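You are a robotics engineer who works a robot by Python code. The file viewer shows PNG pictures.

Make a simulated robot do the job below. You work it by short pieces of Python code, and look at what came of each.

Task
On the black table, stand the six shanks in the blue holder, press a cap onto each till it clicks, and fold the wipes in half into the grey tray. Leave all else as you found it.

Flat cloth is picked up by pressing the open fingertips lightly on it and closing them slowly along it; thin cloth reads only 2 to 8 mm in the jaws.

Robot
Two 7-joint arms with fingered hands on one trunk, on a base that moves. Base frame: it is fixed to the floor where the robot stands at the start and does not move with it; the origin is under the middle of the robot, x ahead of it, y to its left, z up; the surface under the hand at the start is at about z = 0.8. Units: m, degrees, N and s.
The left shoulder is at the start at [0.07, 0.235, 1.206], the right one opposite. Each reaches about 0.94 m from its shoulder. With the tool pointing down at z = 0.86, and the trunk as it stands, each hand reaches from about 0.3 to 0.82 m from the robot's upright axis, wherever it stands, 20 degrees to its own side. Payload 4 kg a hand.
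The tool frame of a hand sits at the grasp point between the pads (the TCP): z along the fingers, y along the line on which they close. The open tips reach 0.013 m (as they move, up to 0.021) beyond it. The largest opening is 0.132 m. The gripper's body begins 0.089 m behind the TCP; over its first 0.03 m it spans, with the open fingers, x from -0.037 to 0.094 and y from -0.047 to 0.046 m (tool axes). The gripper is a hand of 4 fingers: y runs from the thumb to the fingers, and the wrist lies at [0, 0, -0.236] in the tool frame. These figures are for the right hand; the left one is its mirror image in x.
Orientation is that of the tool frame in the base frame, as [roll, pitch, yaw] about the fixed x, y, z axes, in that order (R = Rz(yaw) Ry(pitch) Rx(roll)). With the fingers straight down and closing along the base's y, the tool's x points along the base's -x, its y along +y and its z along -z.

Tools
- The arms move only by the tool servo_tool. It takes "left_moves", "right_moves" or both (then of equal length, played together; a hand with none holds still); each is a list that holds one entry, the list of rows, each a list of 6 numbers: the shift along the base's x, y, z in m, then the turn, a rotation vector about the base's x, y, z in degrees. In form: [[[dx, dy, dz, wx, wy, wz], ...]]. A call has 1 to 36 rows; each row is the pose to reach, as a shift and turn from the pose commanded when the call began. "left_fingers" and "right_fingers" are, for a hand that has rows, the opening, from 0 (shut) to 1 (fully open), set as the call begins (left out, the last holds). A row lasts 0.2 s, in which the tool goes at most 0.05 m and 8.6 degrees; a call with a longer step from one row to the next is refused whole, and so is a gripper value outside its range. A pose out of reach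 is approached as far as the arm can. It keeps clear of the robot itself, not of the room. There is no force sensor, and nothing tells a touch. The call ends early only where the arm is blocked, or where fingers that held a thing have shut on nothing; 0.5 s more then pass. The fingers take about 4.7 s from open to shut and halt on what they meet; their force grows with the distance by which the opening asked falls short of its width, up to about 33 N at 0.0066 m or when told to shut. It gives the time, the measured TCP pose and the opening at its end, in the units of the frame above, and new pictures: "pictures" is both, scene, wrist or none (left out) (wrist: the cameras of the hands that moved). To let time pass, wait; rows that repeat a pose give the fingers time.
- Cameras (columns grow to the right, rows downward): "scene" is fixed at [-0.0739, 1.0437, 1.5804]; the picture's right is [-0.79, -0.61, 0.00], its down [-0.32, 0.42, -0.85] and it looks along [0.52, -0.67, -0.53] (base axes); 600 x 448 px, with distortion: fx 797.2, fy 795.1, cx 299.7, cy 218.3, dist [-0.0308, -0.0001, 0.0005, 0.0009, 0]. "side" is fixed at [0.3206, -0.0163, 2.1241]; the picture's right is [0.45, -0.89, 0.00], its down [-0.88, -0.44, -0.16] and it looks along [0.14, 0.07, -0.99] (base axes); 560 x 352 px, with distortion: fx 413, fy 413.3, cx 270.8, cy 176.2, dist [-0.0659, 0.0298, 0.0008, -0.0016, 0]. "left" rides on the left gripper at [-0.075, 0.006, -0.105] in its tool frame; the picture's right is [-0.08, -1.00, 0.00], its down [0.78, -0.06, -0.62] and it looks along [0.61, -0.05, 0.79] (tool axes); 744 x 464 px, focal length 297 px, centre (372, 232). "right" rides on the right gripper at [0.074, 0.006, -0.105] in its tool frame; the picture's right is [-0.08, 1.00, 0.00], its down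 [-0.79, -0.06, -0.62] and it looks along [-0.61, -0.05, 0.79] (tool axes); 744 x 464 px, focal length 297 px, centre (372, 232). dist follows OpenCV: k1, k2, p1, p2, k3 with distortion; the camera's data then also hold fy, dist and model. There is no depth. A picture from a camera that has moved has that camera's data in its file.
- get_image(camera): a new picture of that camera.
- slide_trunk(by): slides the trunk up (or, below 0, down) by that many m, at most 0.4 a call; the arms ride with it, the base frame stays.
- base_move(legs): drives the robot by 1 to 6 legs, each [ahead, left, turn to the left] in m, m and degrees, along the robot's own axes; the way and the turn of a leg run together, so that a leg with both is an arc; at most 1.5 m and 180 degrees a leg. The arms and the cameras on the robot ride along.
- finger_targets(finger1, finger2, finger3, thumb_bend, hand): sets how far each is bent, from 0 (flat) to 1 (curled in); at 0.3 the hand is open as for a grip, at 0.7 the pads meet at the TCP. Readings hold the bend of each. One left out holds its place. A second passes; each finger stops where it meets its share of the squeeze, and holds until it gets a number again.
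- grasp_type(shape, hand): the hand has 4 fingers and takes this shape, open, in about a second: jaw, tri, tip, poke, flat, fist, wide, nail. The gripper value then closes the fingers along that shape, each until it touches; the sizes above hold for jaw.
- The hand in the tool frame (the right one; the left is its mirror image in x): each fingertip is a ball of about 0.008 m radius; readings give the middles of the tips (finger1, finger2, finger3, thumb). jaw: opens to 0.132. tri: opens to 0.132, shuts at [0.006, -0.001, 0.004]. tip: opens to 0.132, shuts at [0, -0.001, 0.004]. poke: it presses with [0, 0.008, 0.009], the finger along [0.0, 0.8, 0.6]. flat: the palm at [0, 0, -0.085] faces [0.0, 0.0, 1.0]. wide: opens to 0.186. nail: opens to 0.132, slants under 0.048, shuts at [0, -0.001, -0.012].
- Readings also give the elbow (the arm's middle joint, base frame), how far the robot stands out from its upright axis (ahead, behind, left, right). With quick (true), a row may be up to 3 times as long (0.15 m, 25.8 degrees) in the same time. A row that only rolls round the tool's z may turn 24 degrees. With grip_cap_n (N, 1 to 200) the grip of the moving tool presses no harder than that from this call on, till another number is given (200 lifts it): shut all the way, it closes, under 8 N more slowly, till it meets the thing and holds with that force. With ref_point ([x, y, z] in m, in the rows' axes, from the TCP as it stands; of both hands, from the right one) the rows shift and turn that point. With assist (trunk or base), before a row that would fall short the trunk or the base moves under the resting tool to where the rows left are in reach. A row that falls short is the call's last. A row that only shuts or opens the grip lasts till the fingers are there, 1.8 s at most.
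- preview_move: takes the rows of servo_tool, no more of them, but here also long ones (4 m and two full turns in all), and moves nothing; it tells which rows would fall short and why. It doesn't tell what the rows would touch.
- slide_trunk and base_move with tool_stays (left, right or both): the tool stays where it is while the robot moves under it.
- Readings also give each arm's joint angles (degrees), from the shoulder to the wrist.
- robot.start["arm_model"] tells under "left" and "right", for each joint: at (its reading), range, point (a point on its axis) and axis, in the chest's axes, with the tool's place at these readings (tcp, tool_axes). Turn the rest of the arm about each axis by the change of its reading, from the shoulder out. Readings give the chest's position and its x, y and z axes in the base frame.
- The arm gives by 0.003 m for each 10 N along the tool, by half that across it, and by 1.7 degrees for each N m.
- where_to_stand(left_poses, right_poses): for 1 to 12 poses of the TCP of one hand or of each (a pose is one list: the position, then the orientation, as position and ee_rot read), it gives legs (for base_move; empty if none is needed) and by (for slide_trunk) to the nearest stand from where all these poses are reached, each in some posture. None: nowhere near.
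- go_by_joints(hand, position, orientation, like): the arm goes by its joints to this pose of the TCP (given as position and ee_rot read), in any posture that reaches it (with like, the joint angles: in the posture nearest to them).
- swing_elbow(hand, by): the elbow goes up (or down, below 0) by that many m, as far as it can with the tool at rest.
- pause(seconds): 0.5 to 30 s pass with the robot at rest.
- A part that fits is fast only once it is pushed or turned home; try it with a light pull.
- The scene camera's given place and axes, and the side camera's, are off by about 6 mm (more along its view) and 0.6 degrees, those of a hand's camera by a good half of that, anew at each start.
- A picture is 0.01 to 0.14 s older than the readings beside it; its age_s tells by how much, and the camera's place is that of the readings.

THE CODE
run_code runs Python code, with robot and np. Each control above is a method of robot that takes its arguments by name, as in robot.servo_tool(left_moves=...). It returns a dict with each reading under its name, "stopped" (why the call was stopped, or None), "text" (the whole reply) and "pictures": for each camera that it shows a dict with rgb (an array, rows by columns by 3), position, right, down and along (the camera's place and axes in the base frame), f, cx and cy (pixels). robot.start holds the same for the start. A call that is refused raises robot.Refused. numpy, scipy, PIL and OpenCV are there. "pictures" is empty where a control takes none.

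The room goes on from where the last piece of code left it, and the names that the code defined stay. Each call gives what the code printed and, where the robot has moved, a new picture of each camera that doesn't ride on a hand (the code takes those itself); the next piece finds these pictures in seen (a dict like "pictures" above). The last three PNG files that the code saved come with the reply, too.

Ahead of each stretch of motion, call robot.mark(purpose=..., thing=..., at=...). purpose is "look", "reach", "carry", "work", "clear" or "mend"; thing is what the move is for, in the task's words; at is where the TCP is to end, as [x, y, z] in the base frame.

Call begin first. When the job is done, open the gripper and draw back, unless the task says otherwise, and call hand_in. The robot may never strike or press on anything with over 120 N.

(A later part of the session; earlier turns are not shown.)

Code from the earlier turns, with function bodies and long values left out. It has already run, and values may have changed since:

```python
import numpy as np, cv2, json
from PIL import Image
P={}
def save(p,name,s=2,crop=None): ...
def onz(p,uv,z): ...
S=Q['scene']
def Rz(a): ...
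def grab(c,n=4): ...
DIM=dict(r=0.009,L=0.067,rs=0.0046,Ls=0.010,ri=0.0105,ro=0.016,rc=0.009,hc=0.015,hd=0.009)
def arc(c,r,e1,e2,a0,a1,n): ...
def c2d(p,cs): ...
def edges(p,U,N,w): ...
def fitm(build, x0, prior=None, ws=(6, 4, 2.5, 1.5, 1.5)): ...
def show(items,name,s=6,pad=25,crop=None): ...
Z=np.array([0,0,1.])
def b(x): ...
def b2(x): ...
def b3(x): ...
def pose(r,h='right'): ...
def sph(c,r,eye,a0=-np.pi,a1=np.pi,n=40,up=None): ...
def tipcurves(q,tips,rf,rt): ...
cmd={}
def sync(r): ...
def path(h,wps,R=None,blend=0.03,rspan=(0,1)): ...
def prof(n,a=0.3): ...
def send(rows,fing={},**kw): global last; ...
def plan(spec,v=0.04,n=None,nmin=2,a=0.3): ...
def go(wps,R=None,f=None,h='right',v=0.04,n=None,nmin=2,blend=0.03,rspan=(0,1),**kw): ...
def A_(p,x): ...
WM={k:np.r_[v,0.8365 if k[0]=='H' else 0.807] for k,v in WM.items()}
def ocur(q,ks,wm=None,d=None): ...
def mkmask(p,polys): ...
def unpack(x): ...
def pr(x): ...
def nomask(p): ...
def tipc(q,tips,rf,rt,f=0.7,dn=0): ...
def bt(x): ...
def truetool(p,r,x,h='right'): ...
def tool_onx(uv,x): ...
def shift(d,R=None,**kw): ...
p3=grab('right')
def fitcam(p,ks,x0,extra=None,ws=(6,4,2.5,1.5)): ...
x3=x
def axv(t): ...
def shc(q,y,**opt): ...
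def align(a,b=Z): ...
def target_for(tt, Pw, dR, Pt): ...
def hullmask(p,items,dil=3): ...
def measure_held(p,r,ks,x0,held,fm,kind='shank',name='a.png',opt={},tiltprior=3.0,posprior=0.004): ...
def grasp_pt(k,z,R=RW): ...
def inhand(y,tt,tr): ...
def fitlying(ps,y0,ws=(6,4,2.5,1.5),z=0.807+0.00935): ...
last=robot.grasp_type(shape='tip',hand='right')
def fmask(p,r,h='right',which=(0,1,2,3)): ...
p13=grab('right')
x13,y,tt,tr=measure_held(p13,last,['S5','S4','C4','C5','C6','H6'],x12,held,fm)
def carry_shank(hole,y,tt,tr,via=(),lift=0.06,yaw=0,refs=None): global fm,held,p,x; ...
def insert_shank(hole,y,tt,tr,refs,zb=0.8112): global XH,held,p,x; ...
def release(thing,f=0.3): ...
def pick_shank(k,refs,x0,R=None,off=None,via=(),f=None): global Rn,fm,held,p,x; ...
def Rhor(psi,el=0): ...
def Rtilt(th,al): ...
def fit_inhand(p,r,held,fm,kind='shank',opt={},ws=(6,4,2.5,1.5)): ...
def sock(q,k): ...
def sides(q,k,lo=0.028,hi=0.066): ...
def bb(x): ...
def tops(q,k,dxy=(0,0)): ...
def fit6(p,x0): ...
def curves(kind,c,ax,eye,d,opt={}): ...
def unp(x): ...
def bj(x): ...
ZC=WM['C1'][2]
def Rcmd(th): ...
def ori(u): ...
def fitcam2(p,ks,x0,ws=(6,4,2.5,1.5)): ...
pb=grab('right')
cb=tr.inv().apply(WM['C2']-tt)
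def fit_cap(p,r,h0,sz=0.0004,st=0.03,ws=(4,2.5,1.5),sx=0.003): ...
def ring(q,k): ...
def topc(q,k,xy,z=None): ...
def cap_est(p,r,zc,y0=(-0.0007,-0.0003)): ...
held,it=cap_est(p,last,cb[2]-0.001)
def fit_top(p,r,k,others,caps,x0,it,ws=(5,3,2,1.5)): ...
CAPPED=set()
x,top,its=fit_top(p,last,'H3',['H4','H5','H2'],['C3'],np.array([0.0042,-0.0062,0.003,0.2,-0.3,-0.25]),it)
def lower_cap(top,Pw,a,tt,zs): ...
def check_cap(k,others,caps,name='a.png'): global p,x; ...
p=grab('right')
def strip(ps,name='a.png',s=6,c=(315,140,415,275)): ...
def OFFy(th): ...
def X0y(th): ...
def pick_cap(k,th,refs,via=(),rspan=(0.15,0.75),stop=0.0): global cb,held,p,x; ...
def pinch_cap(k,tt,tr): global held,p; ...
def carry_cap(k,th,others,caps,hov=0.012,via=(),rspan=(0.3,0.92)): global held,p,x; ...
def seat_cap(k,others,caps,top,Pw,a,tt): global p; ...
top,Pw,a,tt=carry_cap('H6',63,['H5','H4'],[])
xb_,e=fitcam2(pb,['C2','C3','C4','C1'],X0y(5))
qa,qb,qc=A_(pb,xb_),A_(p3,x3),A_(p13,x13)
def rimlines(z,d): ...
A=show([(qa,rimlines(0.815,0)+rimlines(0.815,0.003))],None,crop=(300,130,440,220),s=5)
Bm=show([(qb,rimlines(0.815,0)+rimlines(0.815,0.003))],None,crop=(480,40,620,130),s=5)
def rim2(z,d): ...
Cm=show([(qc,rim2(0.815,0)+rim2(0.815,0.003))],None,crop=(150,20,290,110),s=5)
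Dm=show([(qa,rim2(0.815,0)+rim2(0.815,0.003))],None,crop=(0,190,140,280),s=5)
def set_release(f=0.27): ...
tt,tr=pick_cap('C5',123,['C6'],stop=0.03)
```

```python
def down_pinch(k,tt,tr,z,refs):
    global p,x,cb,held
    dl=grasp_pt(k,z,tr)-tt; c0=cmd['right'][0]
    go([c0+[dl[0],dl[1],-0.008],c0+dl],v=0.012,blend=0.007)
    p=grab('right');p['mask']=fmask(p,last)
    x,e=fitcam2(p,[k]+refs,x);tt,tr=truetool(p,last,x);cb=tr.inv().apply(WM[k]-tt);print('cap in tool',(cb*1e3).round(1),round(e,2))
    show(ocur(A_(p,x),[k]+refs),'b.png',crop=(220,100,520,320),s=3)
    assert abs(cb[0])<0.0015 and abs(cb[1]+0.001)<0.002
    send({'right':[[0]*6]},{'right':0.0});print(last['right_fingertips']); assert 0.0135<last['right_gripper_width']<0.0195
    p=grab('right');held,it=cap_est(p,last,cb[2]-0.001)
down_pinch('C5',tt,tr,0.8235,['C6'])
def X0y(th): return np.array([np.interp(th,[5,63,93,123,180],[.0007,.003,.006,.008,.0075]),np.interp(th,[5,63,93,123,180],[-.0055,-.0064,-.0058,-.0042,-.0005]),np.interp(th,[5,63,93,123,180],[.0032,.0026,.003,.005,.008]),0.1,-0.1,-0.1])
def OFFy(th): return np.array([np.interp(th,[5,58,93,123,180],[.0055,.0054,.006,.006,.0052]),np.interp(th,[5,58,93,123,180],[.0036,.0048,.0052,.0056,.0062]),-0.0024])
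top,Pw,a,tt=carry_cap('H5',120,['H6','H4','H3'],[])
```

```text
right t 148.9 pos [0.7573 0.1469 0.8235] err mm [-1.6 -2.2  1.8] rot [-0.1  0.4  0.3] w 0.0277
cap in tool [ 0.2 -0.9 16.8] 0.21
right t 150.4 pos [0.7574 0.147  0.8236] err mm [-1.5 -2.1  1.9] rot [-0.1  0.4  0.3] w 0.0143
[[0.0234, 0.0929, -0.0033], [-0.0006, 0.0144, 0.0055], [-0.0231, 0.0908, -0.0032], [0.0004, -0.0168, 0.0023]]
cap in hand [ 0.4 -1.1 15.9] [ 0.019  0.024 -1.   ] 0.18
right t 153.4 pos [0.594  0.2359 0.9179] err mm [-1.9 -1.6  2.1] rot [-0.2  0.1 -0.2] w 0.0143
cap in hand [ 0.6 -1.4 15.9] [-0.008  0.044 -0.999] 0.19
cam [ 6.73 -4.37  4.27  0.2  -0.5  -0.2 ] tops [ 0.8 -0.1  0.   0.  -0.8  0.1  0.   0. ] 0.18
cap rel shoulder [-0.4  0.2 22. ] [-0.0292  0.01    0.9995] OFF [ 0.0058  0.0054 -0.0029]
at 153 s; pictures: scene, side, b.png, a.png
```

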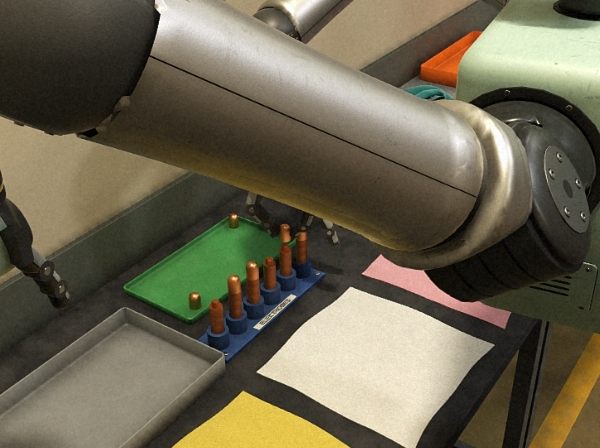

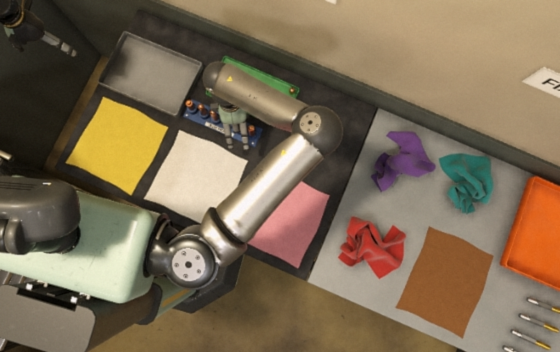

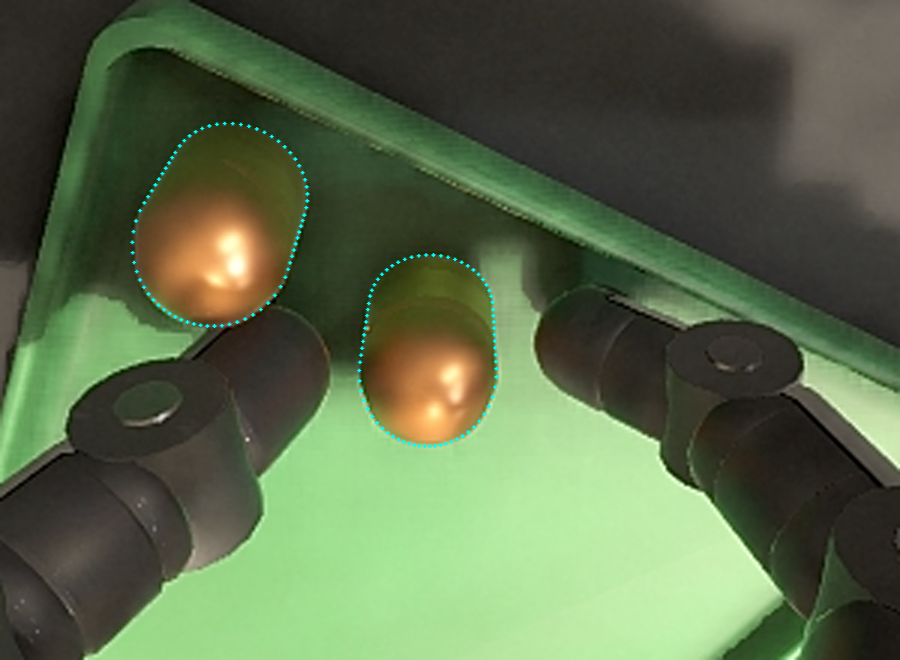

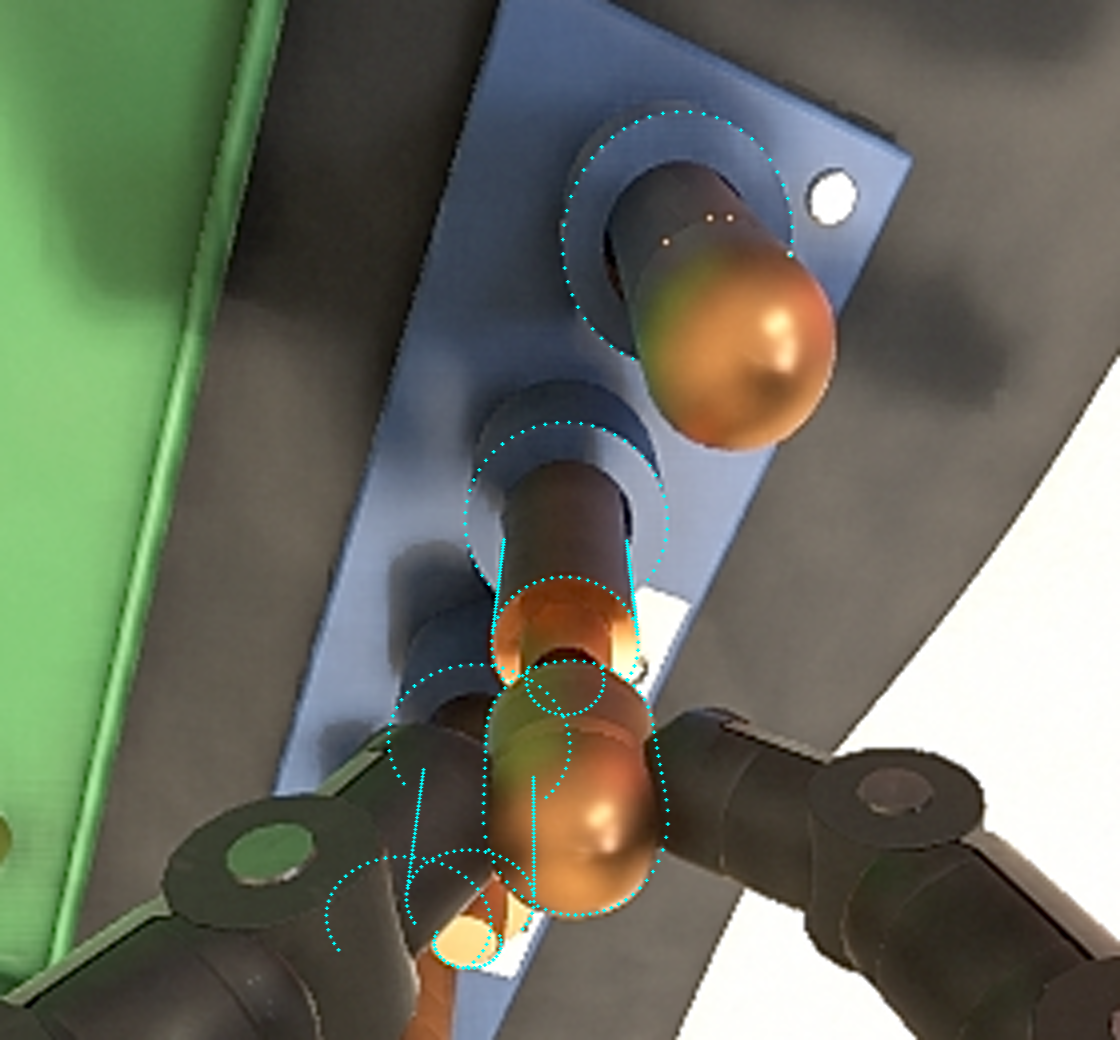

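```python
print(last['right_fingertips'])
seat_cap('H5',['H6','H4'],[],top,Pw,a,tt);print(last['right_fingertips'])
```

```text
[[0.0227, 0.087, 0.0003], [-0.0006, 0.0144, 0.0055], [-0.0225, 0.0788, 0.0029], [0.0004, -0.0168, 0.0023]]
right t 154.7 pos [0.5957 0.2352 0.9002] err mm [-1.1 -1.9  1.8] rot [-0.2 -0.  -0.2] w 0.0143
cap in hand [ 0.6 -1.  15.9] [-0.021  0.034 -0.999] 0.25
cam [ 6.81 -4.26  4.33  0.2  -0.5  -0.2 ] tops [ 0.9 -0.   0.   0.  -0.6  0. ] 0.16
cap rel shoulder [ 0.4 -0.6  4.4] [0.0007 0.017  0.9999] tool z 0.9012 tips [-0.0006, 0.0144, 0.0055] [0.0004, -0.0168, 0.0023]
right t 156.1 pos [0.5969 0.2361 0.8941] err mm [ 0.1 -1.  10.6] rot [-0.2 -0.3 -0.2] w 0.016
right t 157.1 pos [0.5948 0.2357 0.8994] err mm [-2.  -1.4  1.9] rot [-0.2 -0.  -0.1] w 0.0154
[[0.0227, 0.087, 0.0003], [-0.0003, 0.0158, 0.0054], [-0.0229, 0.078, 0.0033], [-0.0002, -0.0152, 0.0026]]
at 157 s; pictures: scene, side, a.png
```

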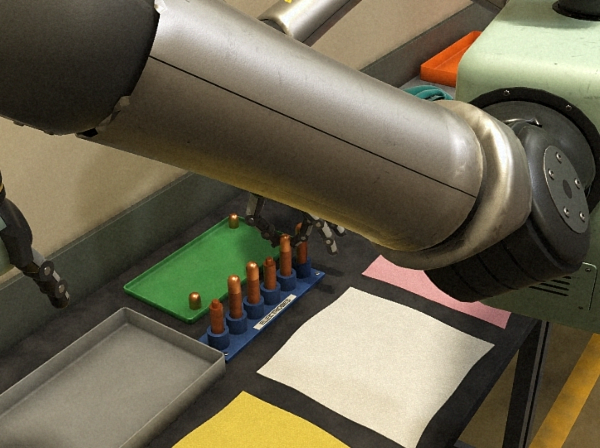

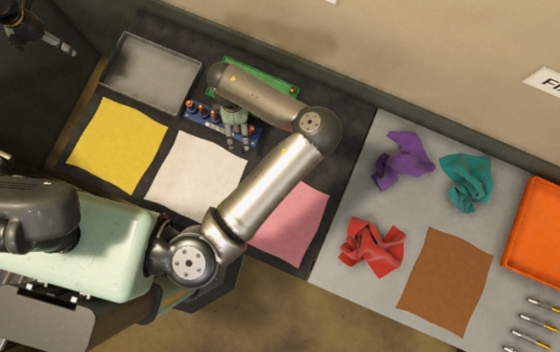

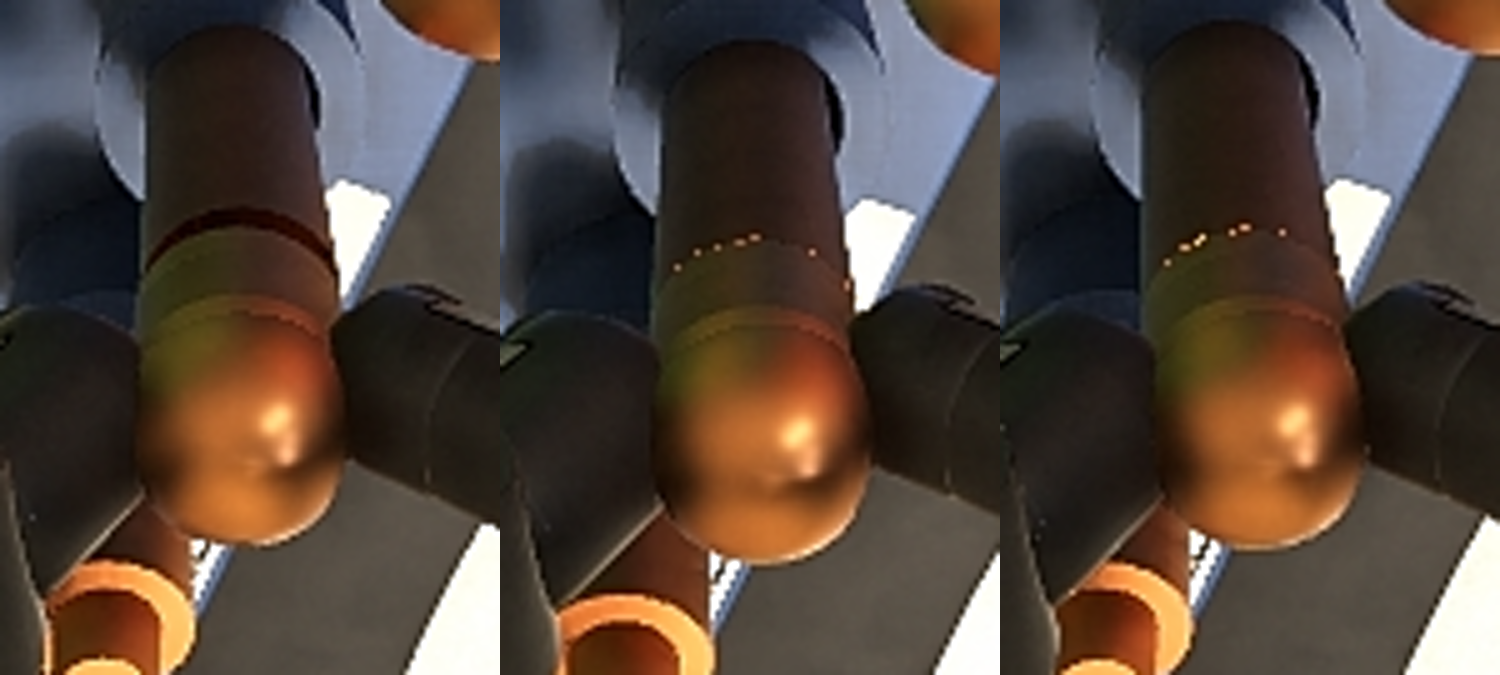

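```python
set_release(0.22);CAPPED.add('H5')
tt,tr=pick_cap('C6',122,[],stop=0.03);print(last['right_fingertips'])
q=A_(p,x)
def circ(c,r,z): return arc(np.r_[c,z],r,np.array([1.,0,0]),np.array([0,1.,0]),0,6.2,40)
tipw=[WM['C6'][:2]+tr.apply(np.array(t)+[0,0.001,0])[:2] for t in (last['right_fingertips'][1],last['right_fingertips'][3])]
show([(q,[circ(t,r_,0.8164) for t in tipw for r_ in(0.002,0.0082)])]+ocur(q,['C6']),'a.png',s=9,pad=20)
```

```text
right t 158.2 pos [0.5958 0.2353 0.896 ] err mm [-1.  -1.8  2.7] rot [-0.2 -0.  -0.2] w 0.0157
right t 159.7 pos [0.5954 0.2353 0.8945] err mm [-1.4 -1.8  1.2] rot [-0.2 -0.  -0.1] w 0.0305
right t 162.8 pos [0.7883 0.1428 0.8506] err mm [-2.2 -1.6  0.8] rot [-0.1 -0.   0.3] w 0.0302
cam [ 8.73 -3.74  5.22  0.1  -0.1  -0.1 ] cap in tool [ 1.  -1.6 44.4] 0.17 OFF [ 0.0073  0.0054 -0.0009]
[[0.0232, 0.1021, -0.0118], [-0.0002, 0.0223, 0.0046], [-0.0234, 0.103, -0.0122], [0.0008, -0.0239, 0.0044]]
at 163 s; pictures: scene, side, b.png, a.png
```

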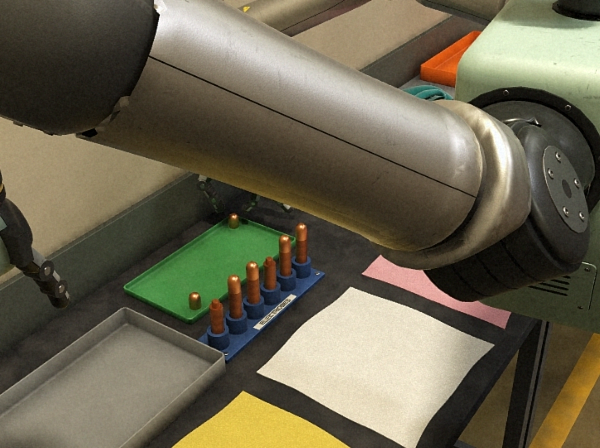

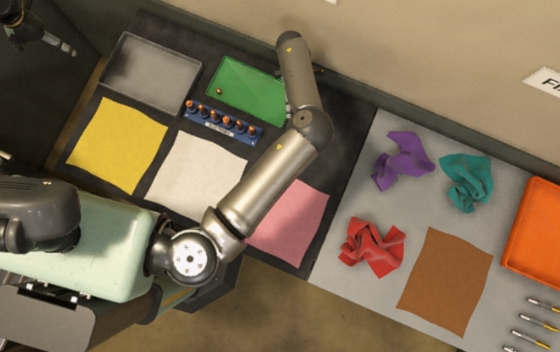

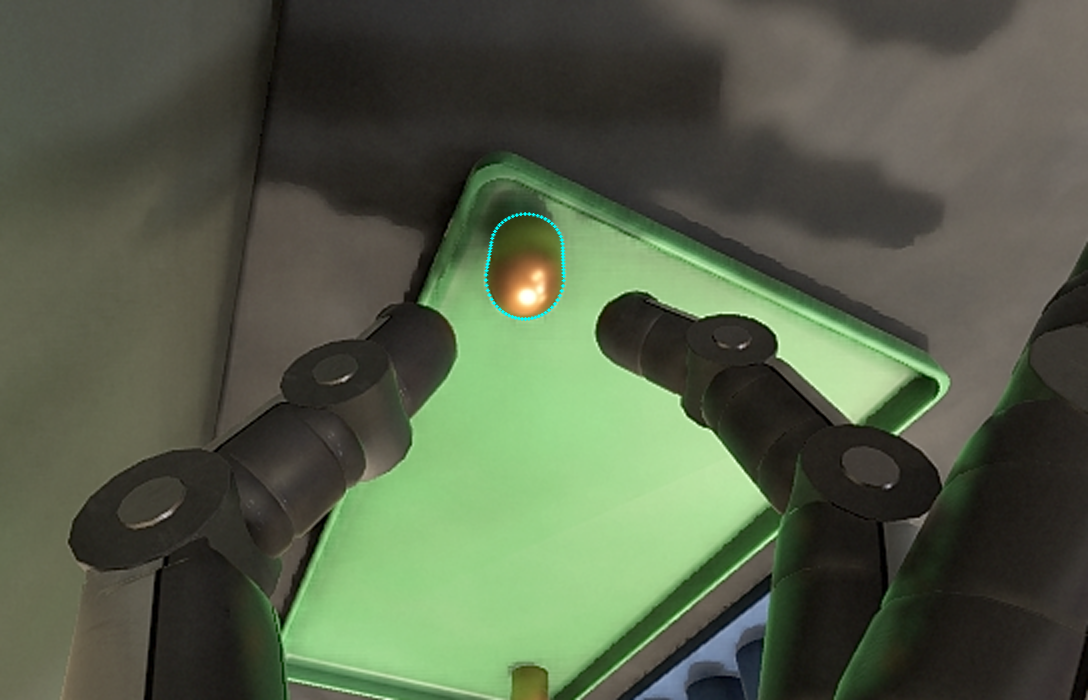

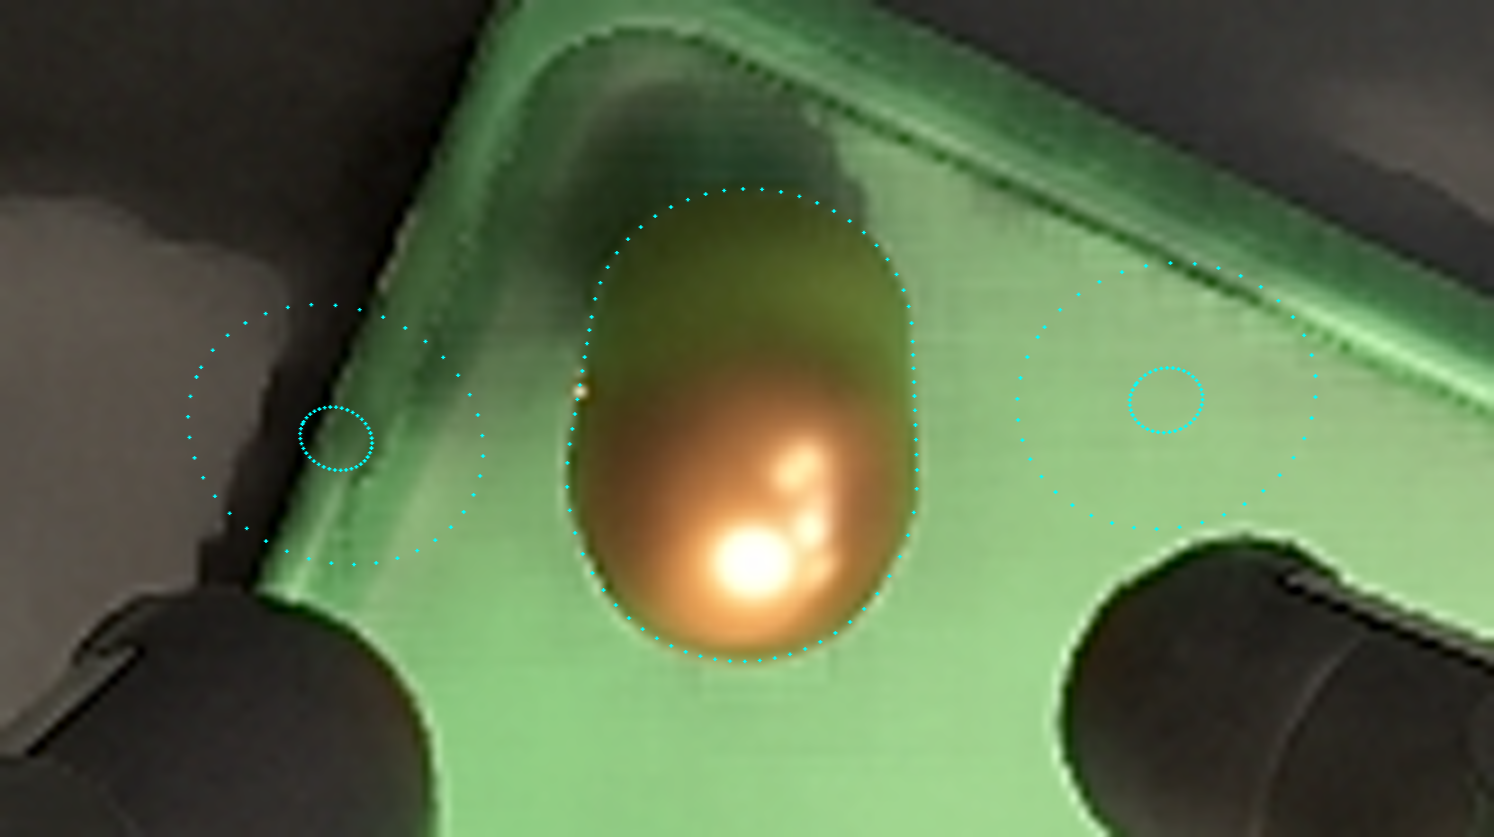

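```python
down_pinch('C6',tt,tr,0.8278,[])
top,Pw,a,tt=carry_cap('H4',120,['H5','H6','H3'],[],via=[[0.76,0.16]])
print(last['right_fingertips'])
```

```text
right t 163.7 pos [0.7904 0.1422 0.8283] err mm [-1.4 -2.   1.4] rot [-0.1 -0.   0.2] w 0.0302
cap in tool [-0.5 -0.2 22.1] 0.16
right t 165.8 pos [0.7903 0.1425 0.828 ] err mm [-1.5 -1.7  1.1] rot [-0.1 -0.1  0.2] w 0.0134
[[0.0229, 0.0914, -0.0041], [0.0004, 0.0061, 0.0035], [-0.0227, 0.0933, -0.0043], [0.0002, -0.0212, 0.003]]
Traceback (most recent call last):
  File "code69", line 2, in <module>
    down_pinch('C6',tt,tr,0.8278,[])
    ~~~~~~~~~~^^^^^^^^^^^^^^^^^^^^^^
  File "code66", line 10, in down_pinch
    send({'right':[[0]*6]},{'right':0.0});print(last['right_fingertips']); assert 0.0135<last['right_gripper_width']<0.0195
                                                                                  ^^^^^^^^^^^^^^^^^^^^^^^^^^^^^^^^^^^^^^^^^
AssertionError
at 166 s; pictures: scene, side, b.png
```

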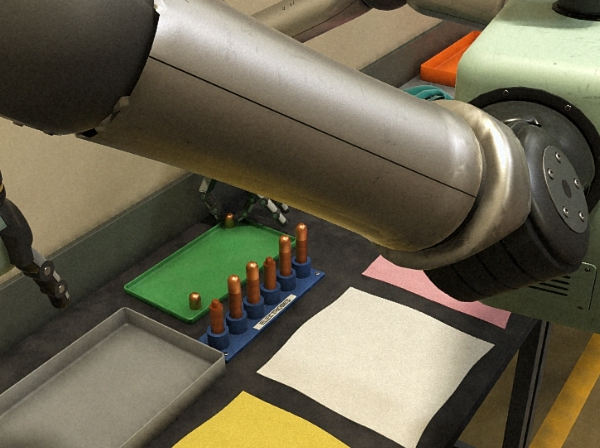

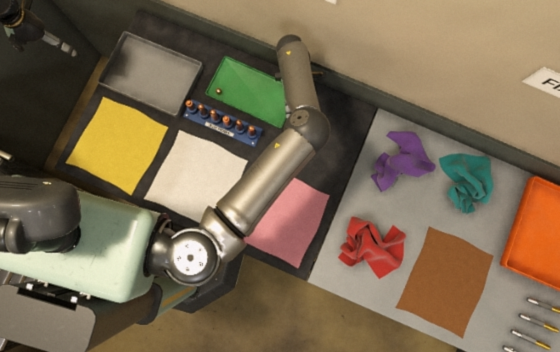

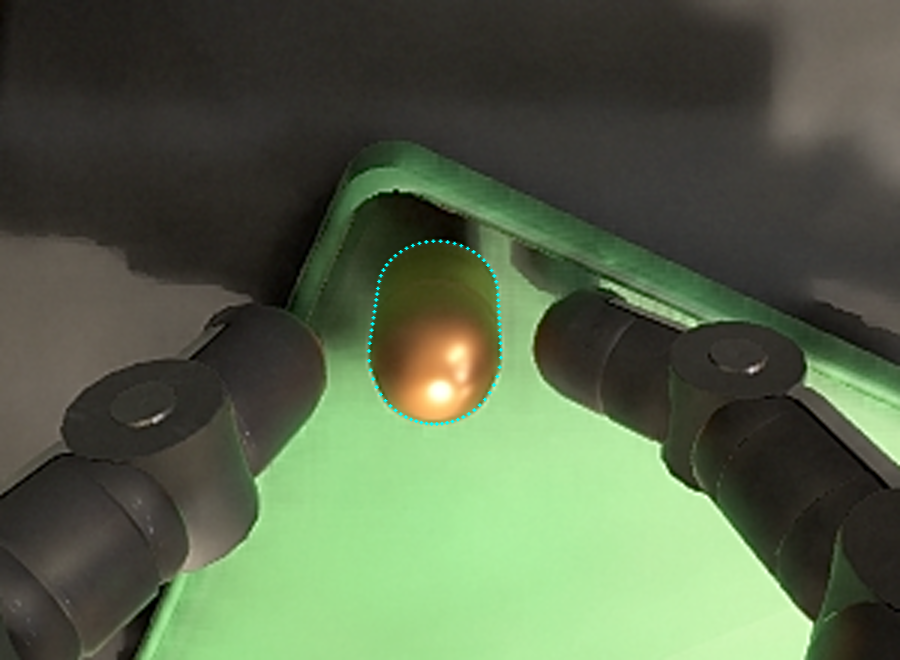

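```python
p=grab('right');save(p,'a.png',8,(270,140,450,290));print(last['right_fingertips'],last['right_bend'])
```

```text
[[0.0229, 0.0914, -0.0041], [0.0004, 0.0061, 0.0035], [-0.0227, 0.0933, -0.0043], [0.0002, -0.0212, 0.003]] [0.12, 0.71, 0.11, 0.62]
at 166 s; pictures: a.png
```

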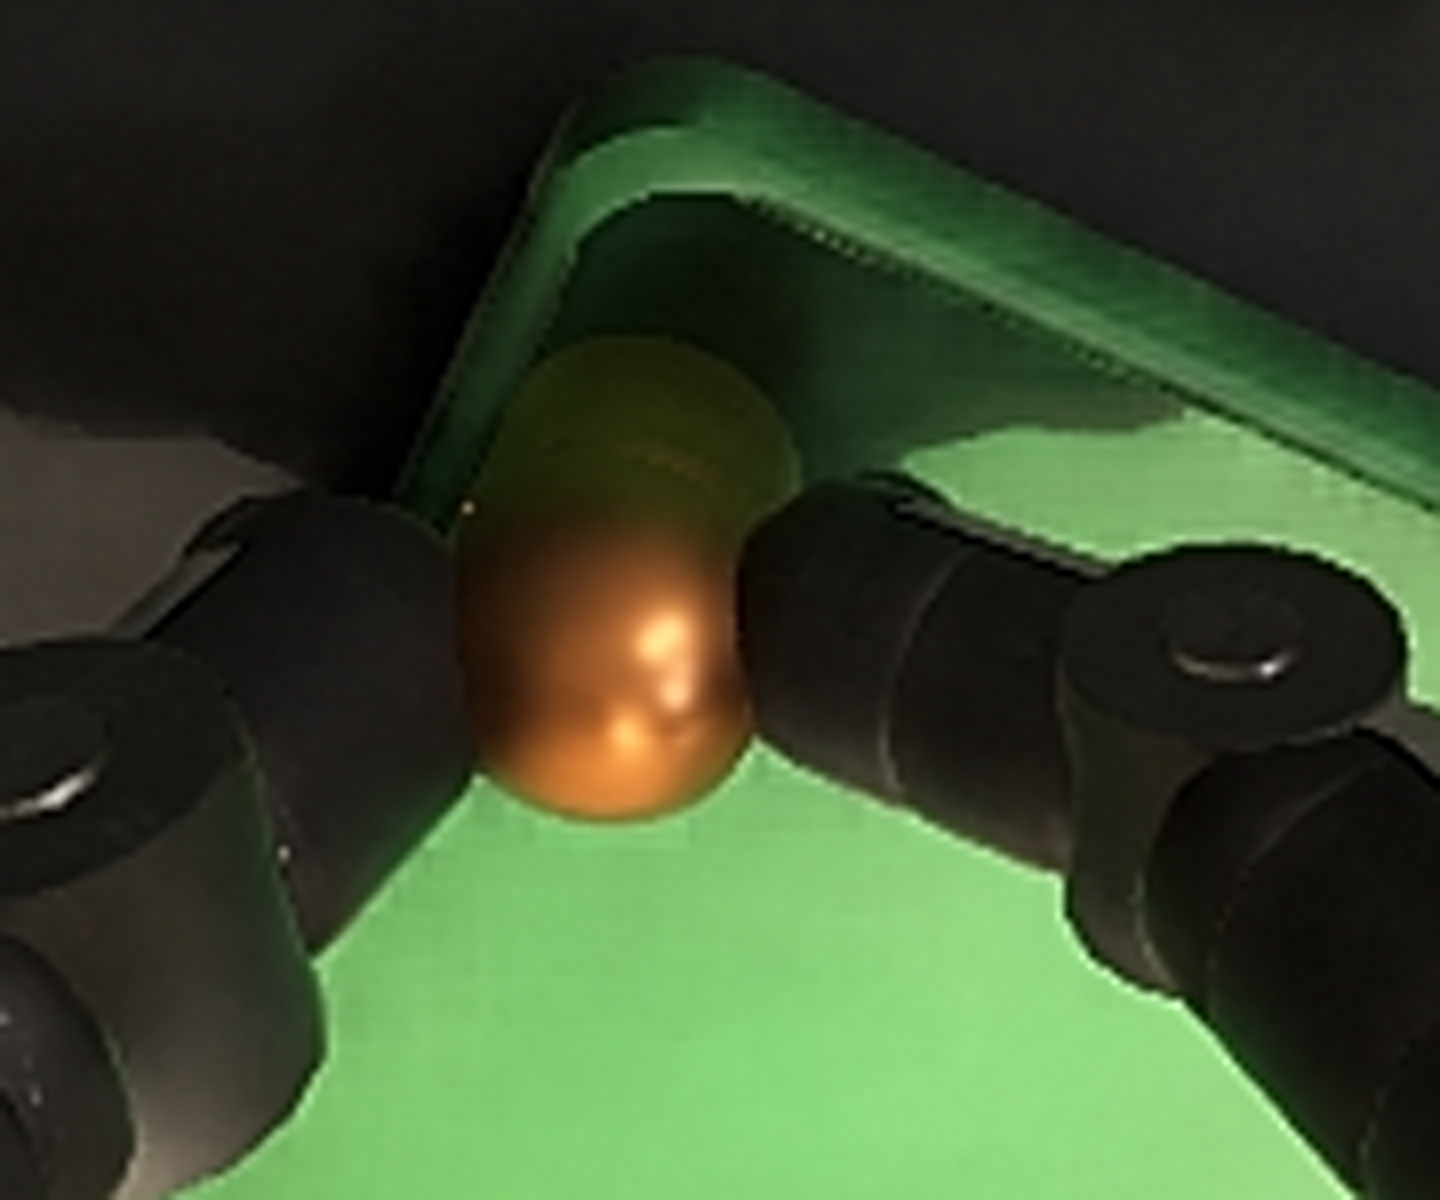

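```python
pC=p
robot.mark(purpose='mend',thing='cap',at=list(cmd['right'][0]+[-0.028,0.018,0]))
c0=cmd['right'][0]
go([c0+[-0.001,0,0.002],c0+[-0.028,0.018,0.002]],blend=0.002,n=6)
p=grab('right');strip([pC,p],s=6,c=(290,150,410,270));print(last['right_fingertips'])
```

```text
right t 167.3 pos [0.7631 0.1602 0.8293] err mm [-0.7 -2.   0.4] rot [-0.1 -0.1  0.1] w 0.0132
[[0.0231, 0.0765, 0.0041], [0.0004, 0.0061, 0.0035], [-0.0229, 0.0814, 0.0027], [0.0002, -0.0212, 0.003]]
at 167 s; pictures: scene, side, a.png
```

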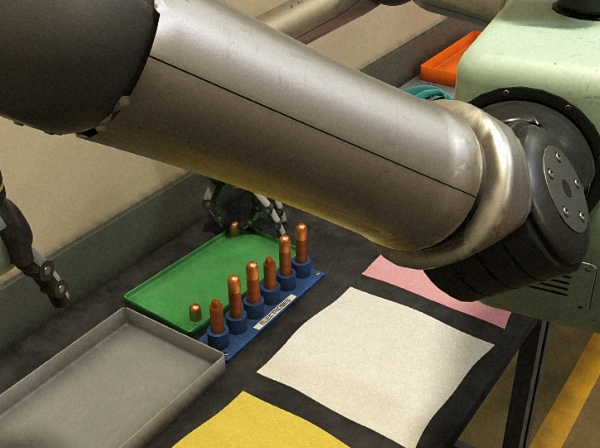

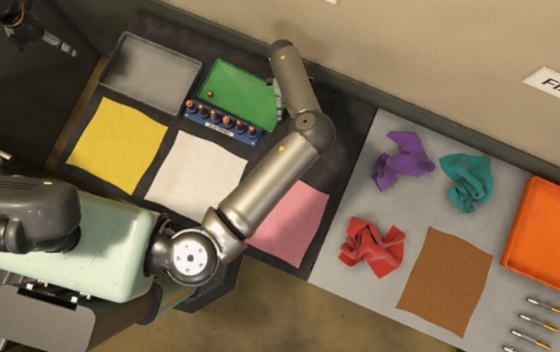

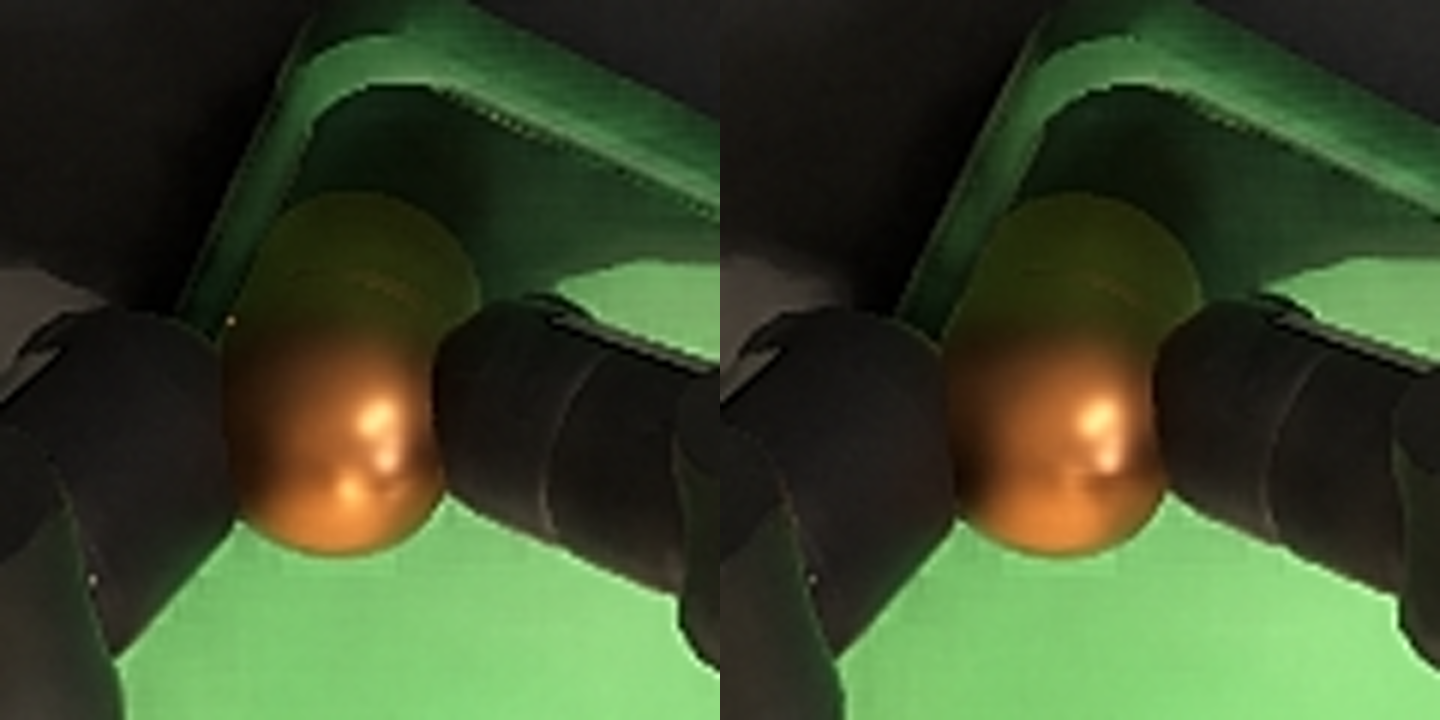

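```python
robot.mark(purpose='mend',thing='green tray',at=list(c0))
go([c0+[-0.001,0,0.002],c0+[0,0,0.0005]],blend=0.002,n=6)
send({'right':[[0]*6]},{'right':0.26})
print(last['right_fingertips'])
p=grab('right');save(p,'a.png',3,(130,50,620,420))
ps=grab('scene'); Image.fromarray(np.hstack([cv2.resize(z['rgb'][190:345,110:320],None,fx=3.5,fy=3.5,interpolation=cv2.INTER_CUBIC) for z in (P['scene'],ps)])).save('b.png')
```

```text
right t 168.8 pos [0.79   0.1426 0.8292] err mm [-1.8 -1.6  1.8] rot [-0.1 -0.   0.2] w 0.0126
right t 171.4 pos [0.7901 0.1424 0.8286] err mm [-1.7 -1.8  1.2] rot [-0.1 -0.   0.3] w 0.0333
[[0.0228, 0.1011, -0.0107], [-0.0001, 0.024, 0.0056], [-0.023, 0.102, -0.0117], [-0.0003, -0.0266, 0.0035]]
at 171 s; pictures: scene, side, a.png, b.png
```

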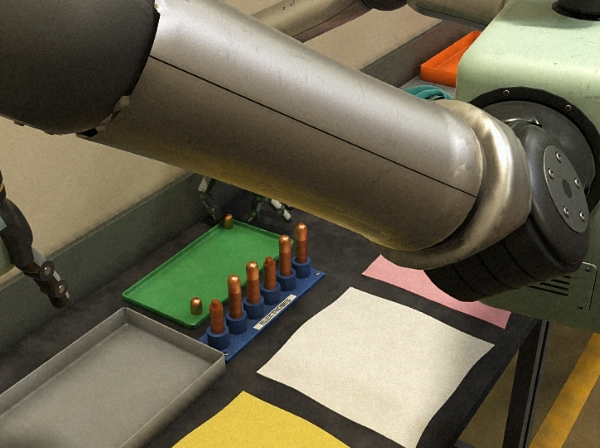

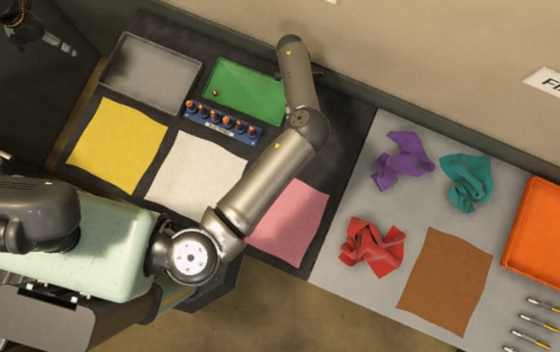

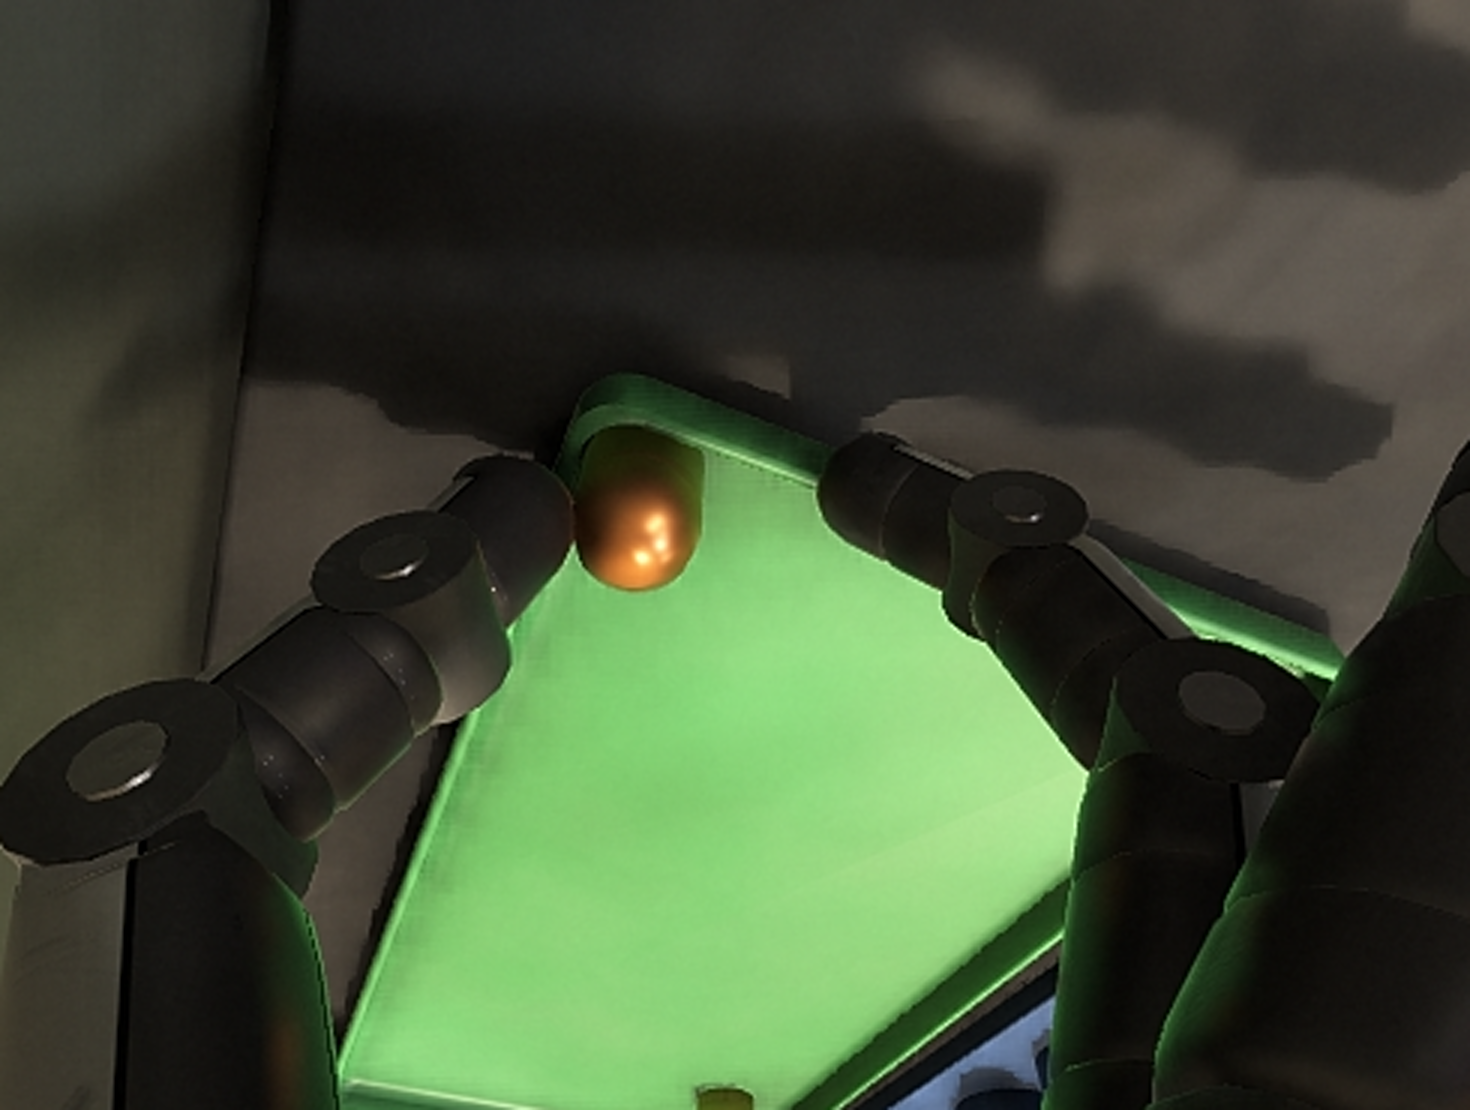

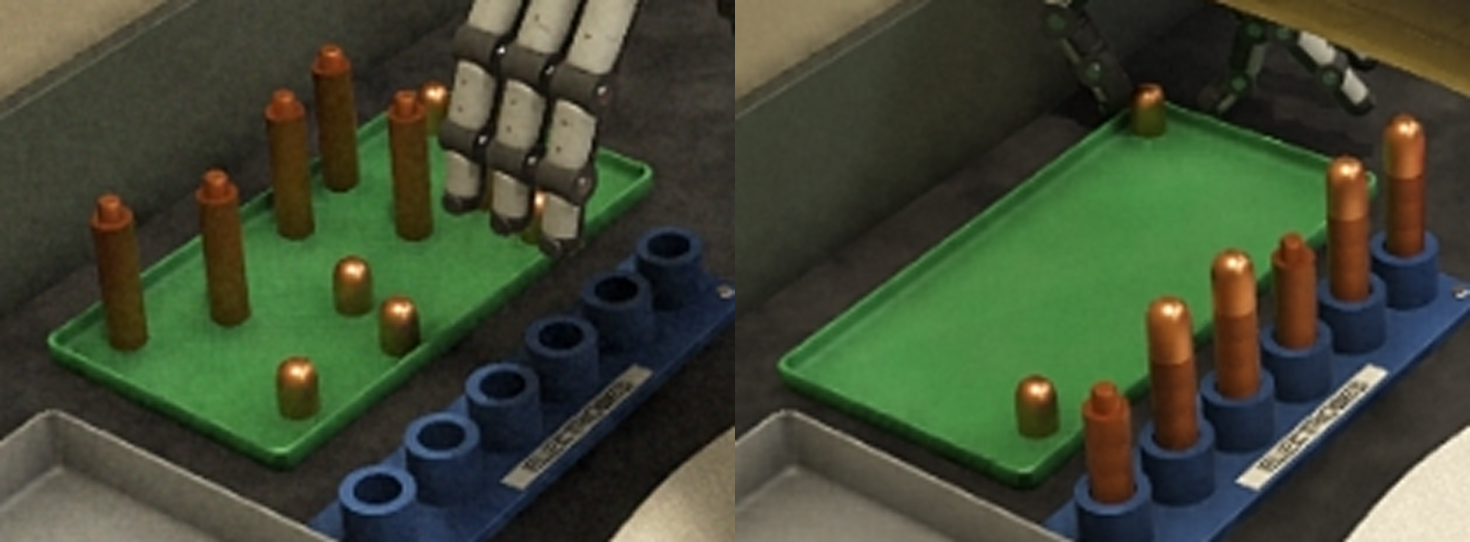

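```python
q=A_(p,x);q['mask']=fmask(p,last);tt,tr=truetool(p,last,x)
c_=onz(q,(130+638/3,50+540/3),0.8235)
y,e=fitm(lambda y:[(q,curves('cap',np.r_[y,ZC],Z,q['position'],DIM,dict(bottom=False)))],c_[:2],ws=(4,2.5,1.5));print(y,e,'in tool',tr.inv().apply(np.r_[y,ZC]-tt)*1e3,tt)
WM['C6']=np.r_[y,ZC]
show(ocur(q,['C6']),'a.png',s=8,pad=30)
S_=dict(S,rgb=ps['rgb'])
for n,a0,a1 in [('nl',(283,457),(1025-735,473)),('fl',(52,343),(783-735,366)),('C1',(297,372),(1036-735,391))]:
    z=0.8164 if n!='C1' else 0.828
    print(n,onz(S,(110+a0[0]/3.5,190+a0[1]/3.5),z),(onz(S,(110+a1[0]/3.5,190+a1[1]/3.5),z)-onz(S,(110+a0[0]/3.5,190+a0[1]/3.5),z))*1e3)
```

```text
[0.7924 0.1472] 0.1964147693050132 in tool [ -3.0703 -10.6026  22.5137] [0.7849 0.1388 0.8287]
nl [0.646  0.3953 0.8164] [-10.0775   6.0977   0.    ]
fl [0.7894 0.399  0.8164] [-11.8791  13.0634   0.    ]
C1 [0.6723 0.358  0.828 ] [-11.1051   9.0174   0.    ]
at 171 s; pictures: a.png
```

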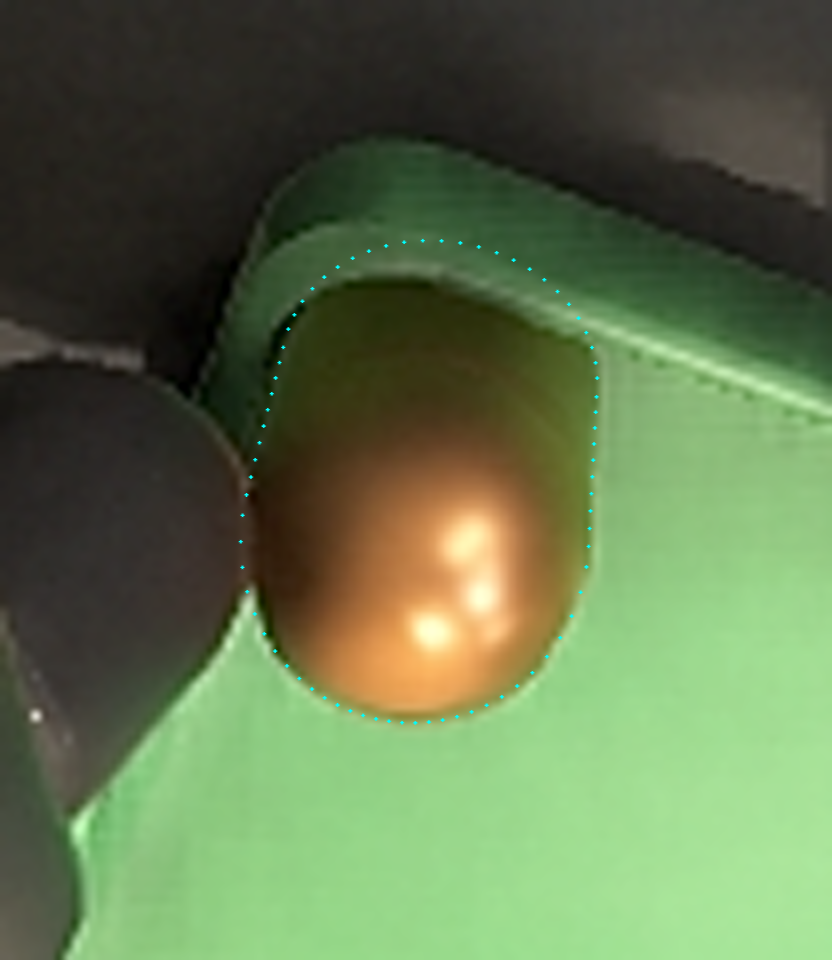

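```python
R132=Rz(10)*tr
dl=grasp_pt('C6',0.8312,R132)-tt; c0,R0=cmd['right'];print(dl)
robot.mark(purpose='mend',thing='cap',at=list(c0+dl))
go([c0+[0.001,0.001,dl[2]],c0+dl],R=Rz(10)*R0,n=5,blend=0.001)
p=grab('right');p['mask']=fmask(p,last);q=A_(p,x)
xx,e=fitm(lambda v:[(A_(p,np.r_[v,x[2:]]),curves('cap',WM['C6'],Z,q['position'],DIM,dict(bottom=False)))],x[:2],ws=(4,2.5,1.5));x=np.r_[xx,x[2:]]
tt,tr=truetool(p,last,x);cb=tr.inv().apply(WM['C6']-tt);print('cap in tool',(cb*1e3).round(1),e,tt)
pC=p
assert abs(cb[0])<0.0015 and abs(cb[1]+0.001)<0.002
send({'right':[[0]*6]},{'right':0.0},grip_cap_n=12);print(last['right_fingertips'])
p=grab('right');strip([pC,p],s=6,c=(300,150,420,270))
```

```text
[0.0067 0.0077 0.0025]
right t 173.0 pos [0.797  0.1504 0.8313] err mm [-1.5 -1.5  1.4] rot [-0.3  0.2 -0.2] w 0.0342
cap in tool [-0.7 -1.  25.3] 0.14391418294119565 [0.7921 0.146  0.8316]
right t 174.7 pos [0.797  0.1504 0.8311] err mm [-1.5 -1.5  1.2] rot [-0.3  0.2 -0.2] w 0.0137
[[0.0231, 0.0924, -0.0034], [-0.0002, 0.013, 0.0047], [-0.0233, 0.0954, -0.0061], [-0.0004, -0.0153, 0.003]]
at 175 s; pictures: scene, side, a.png
```

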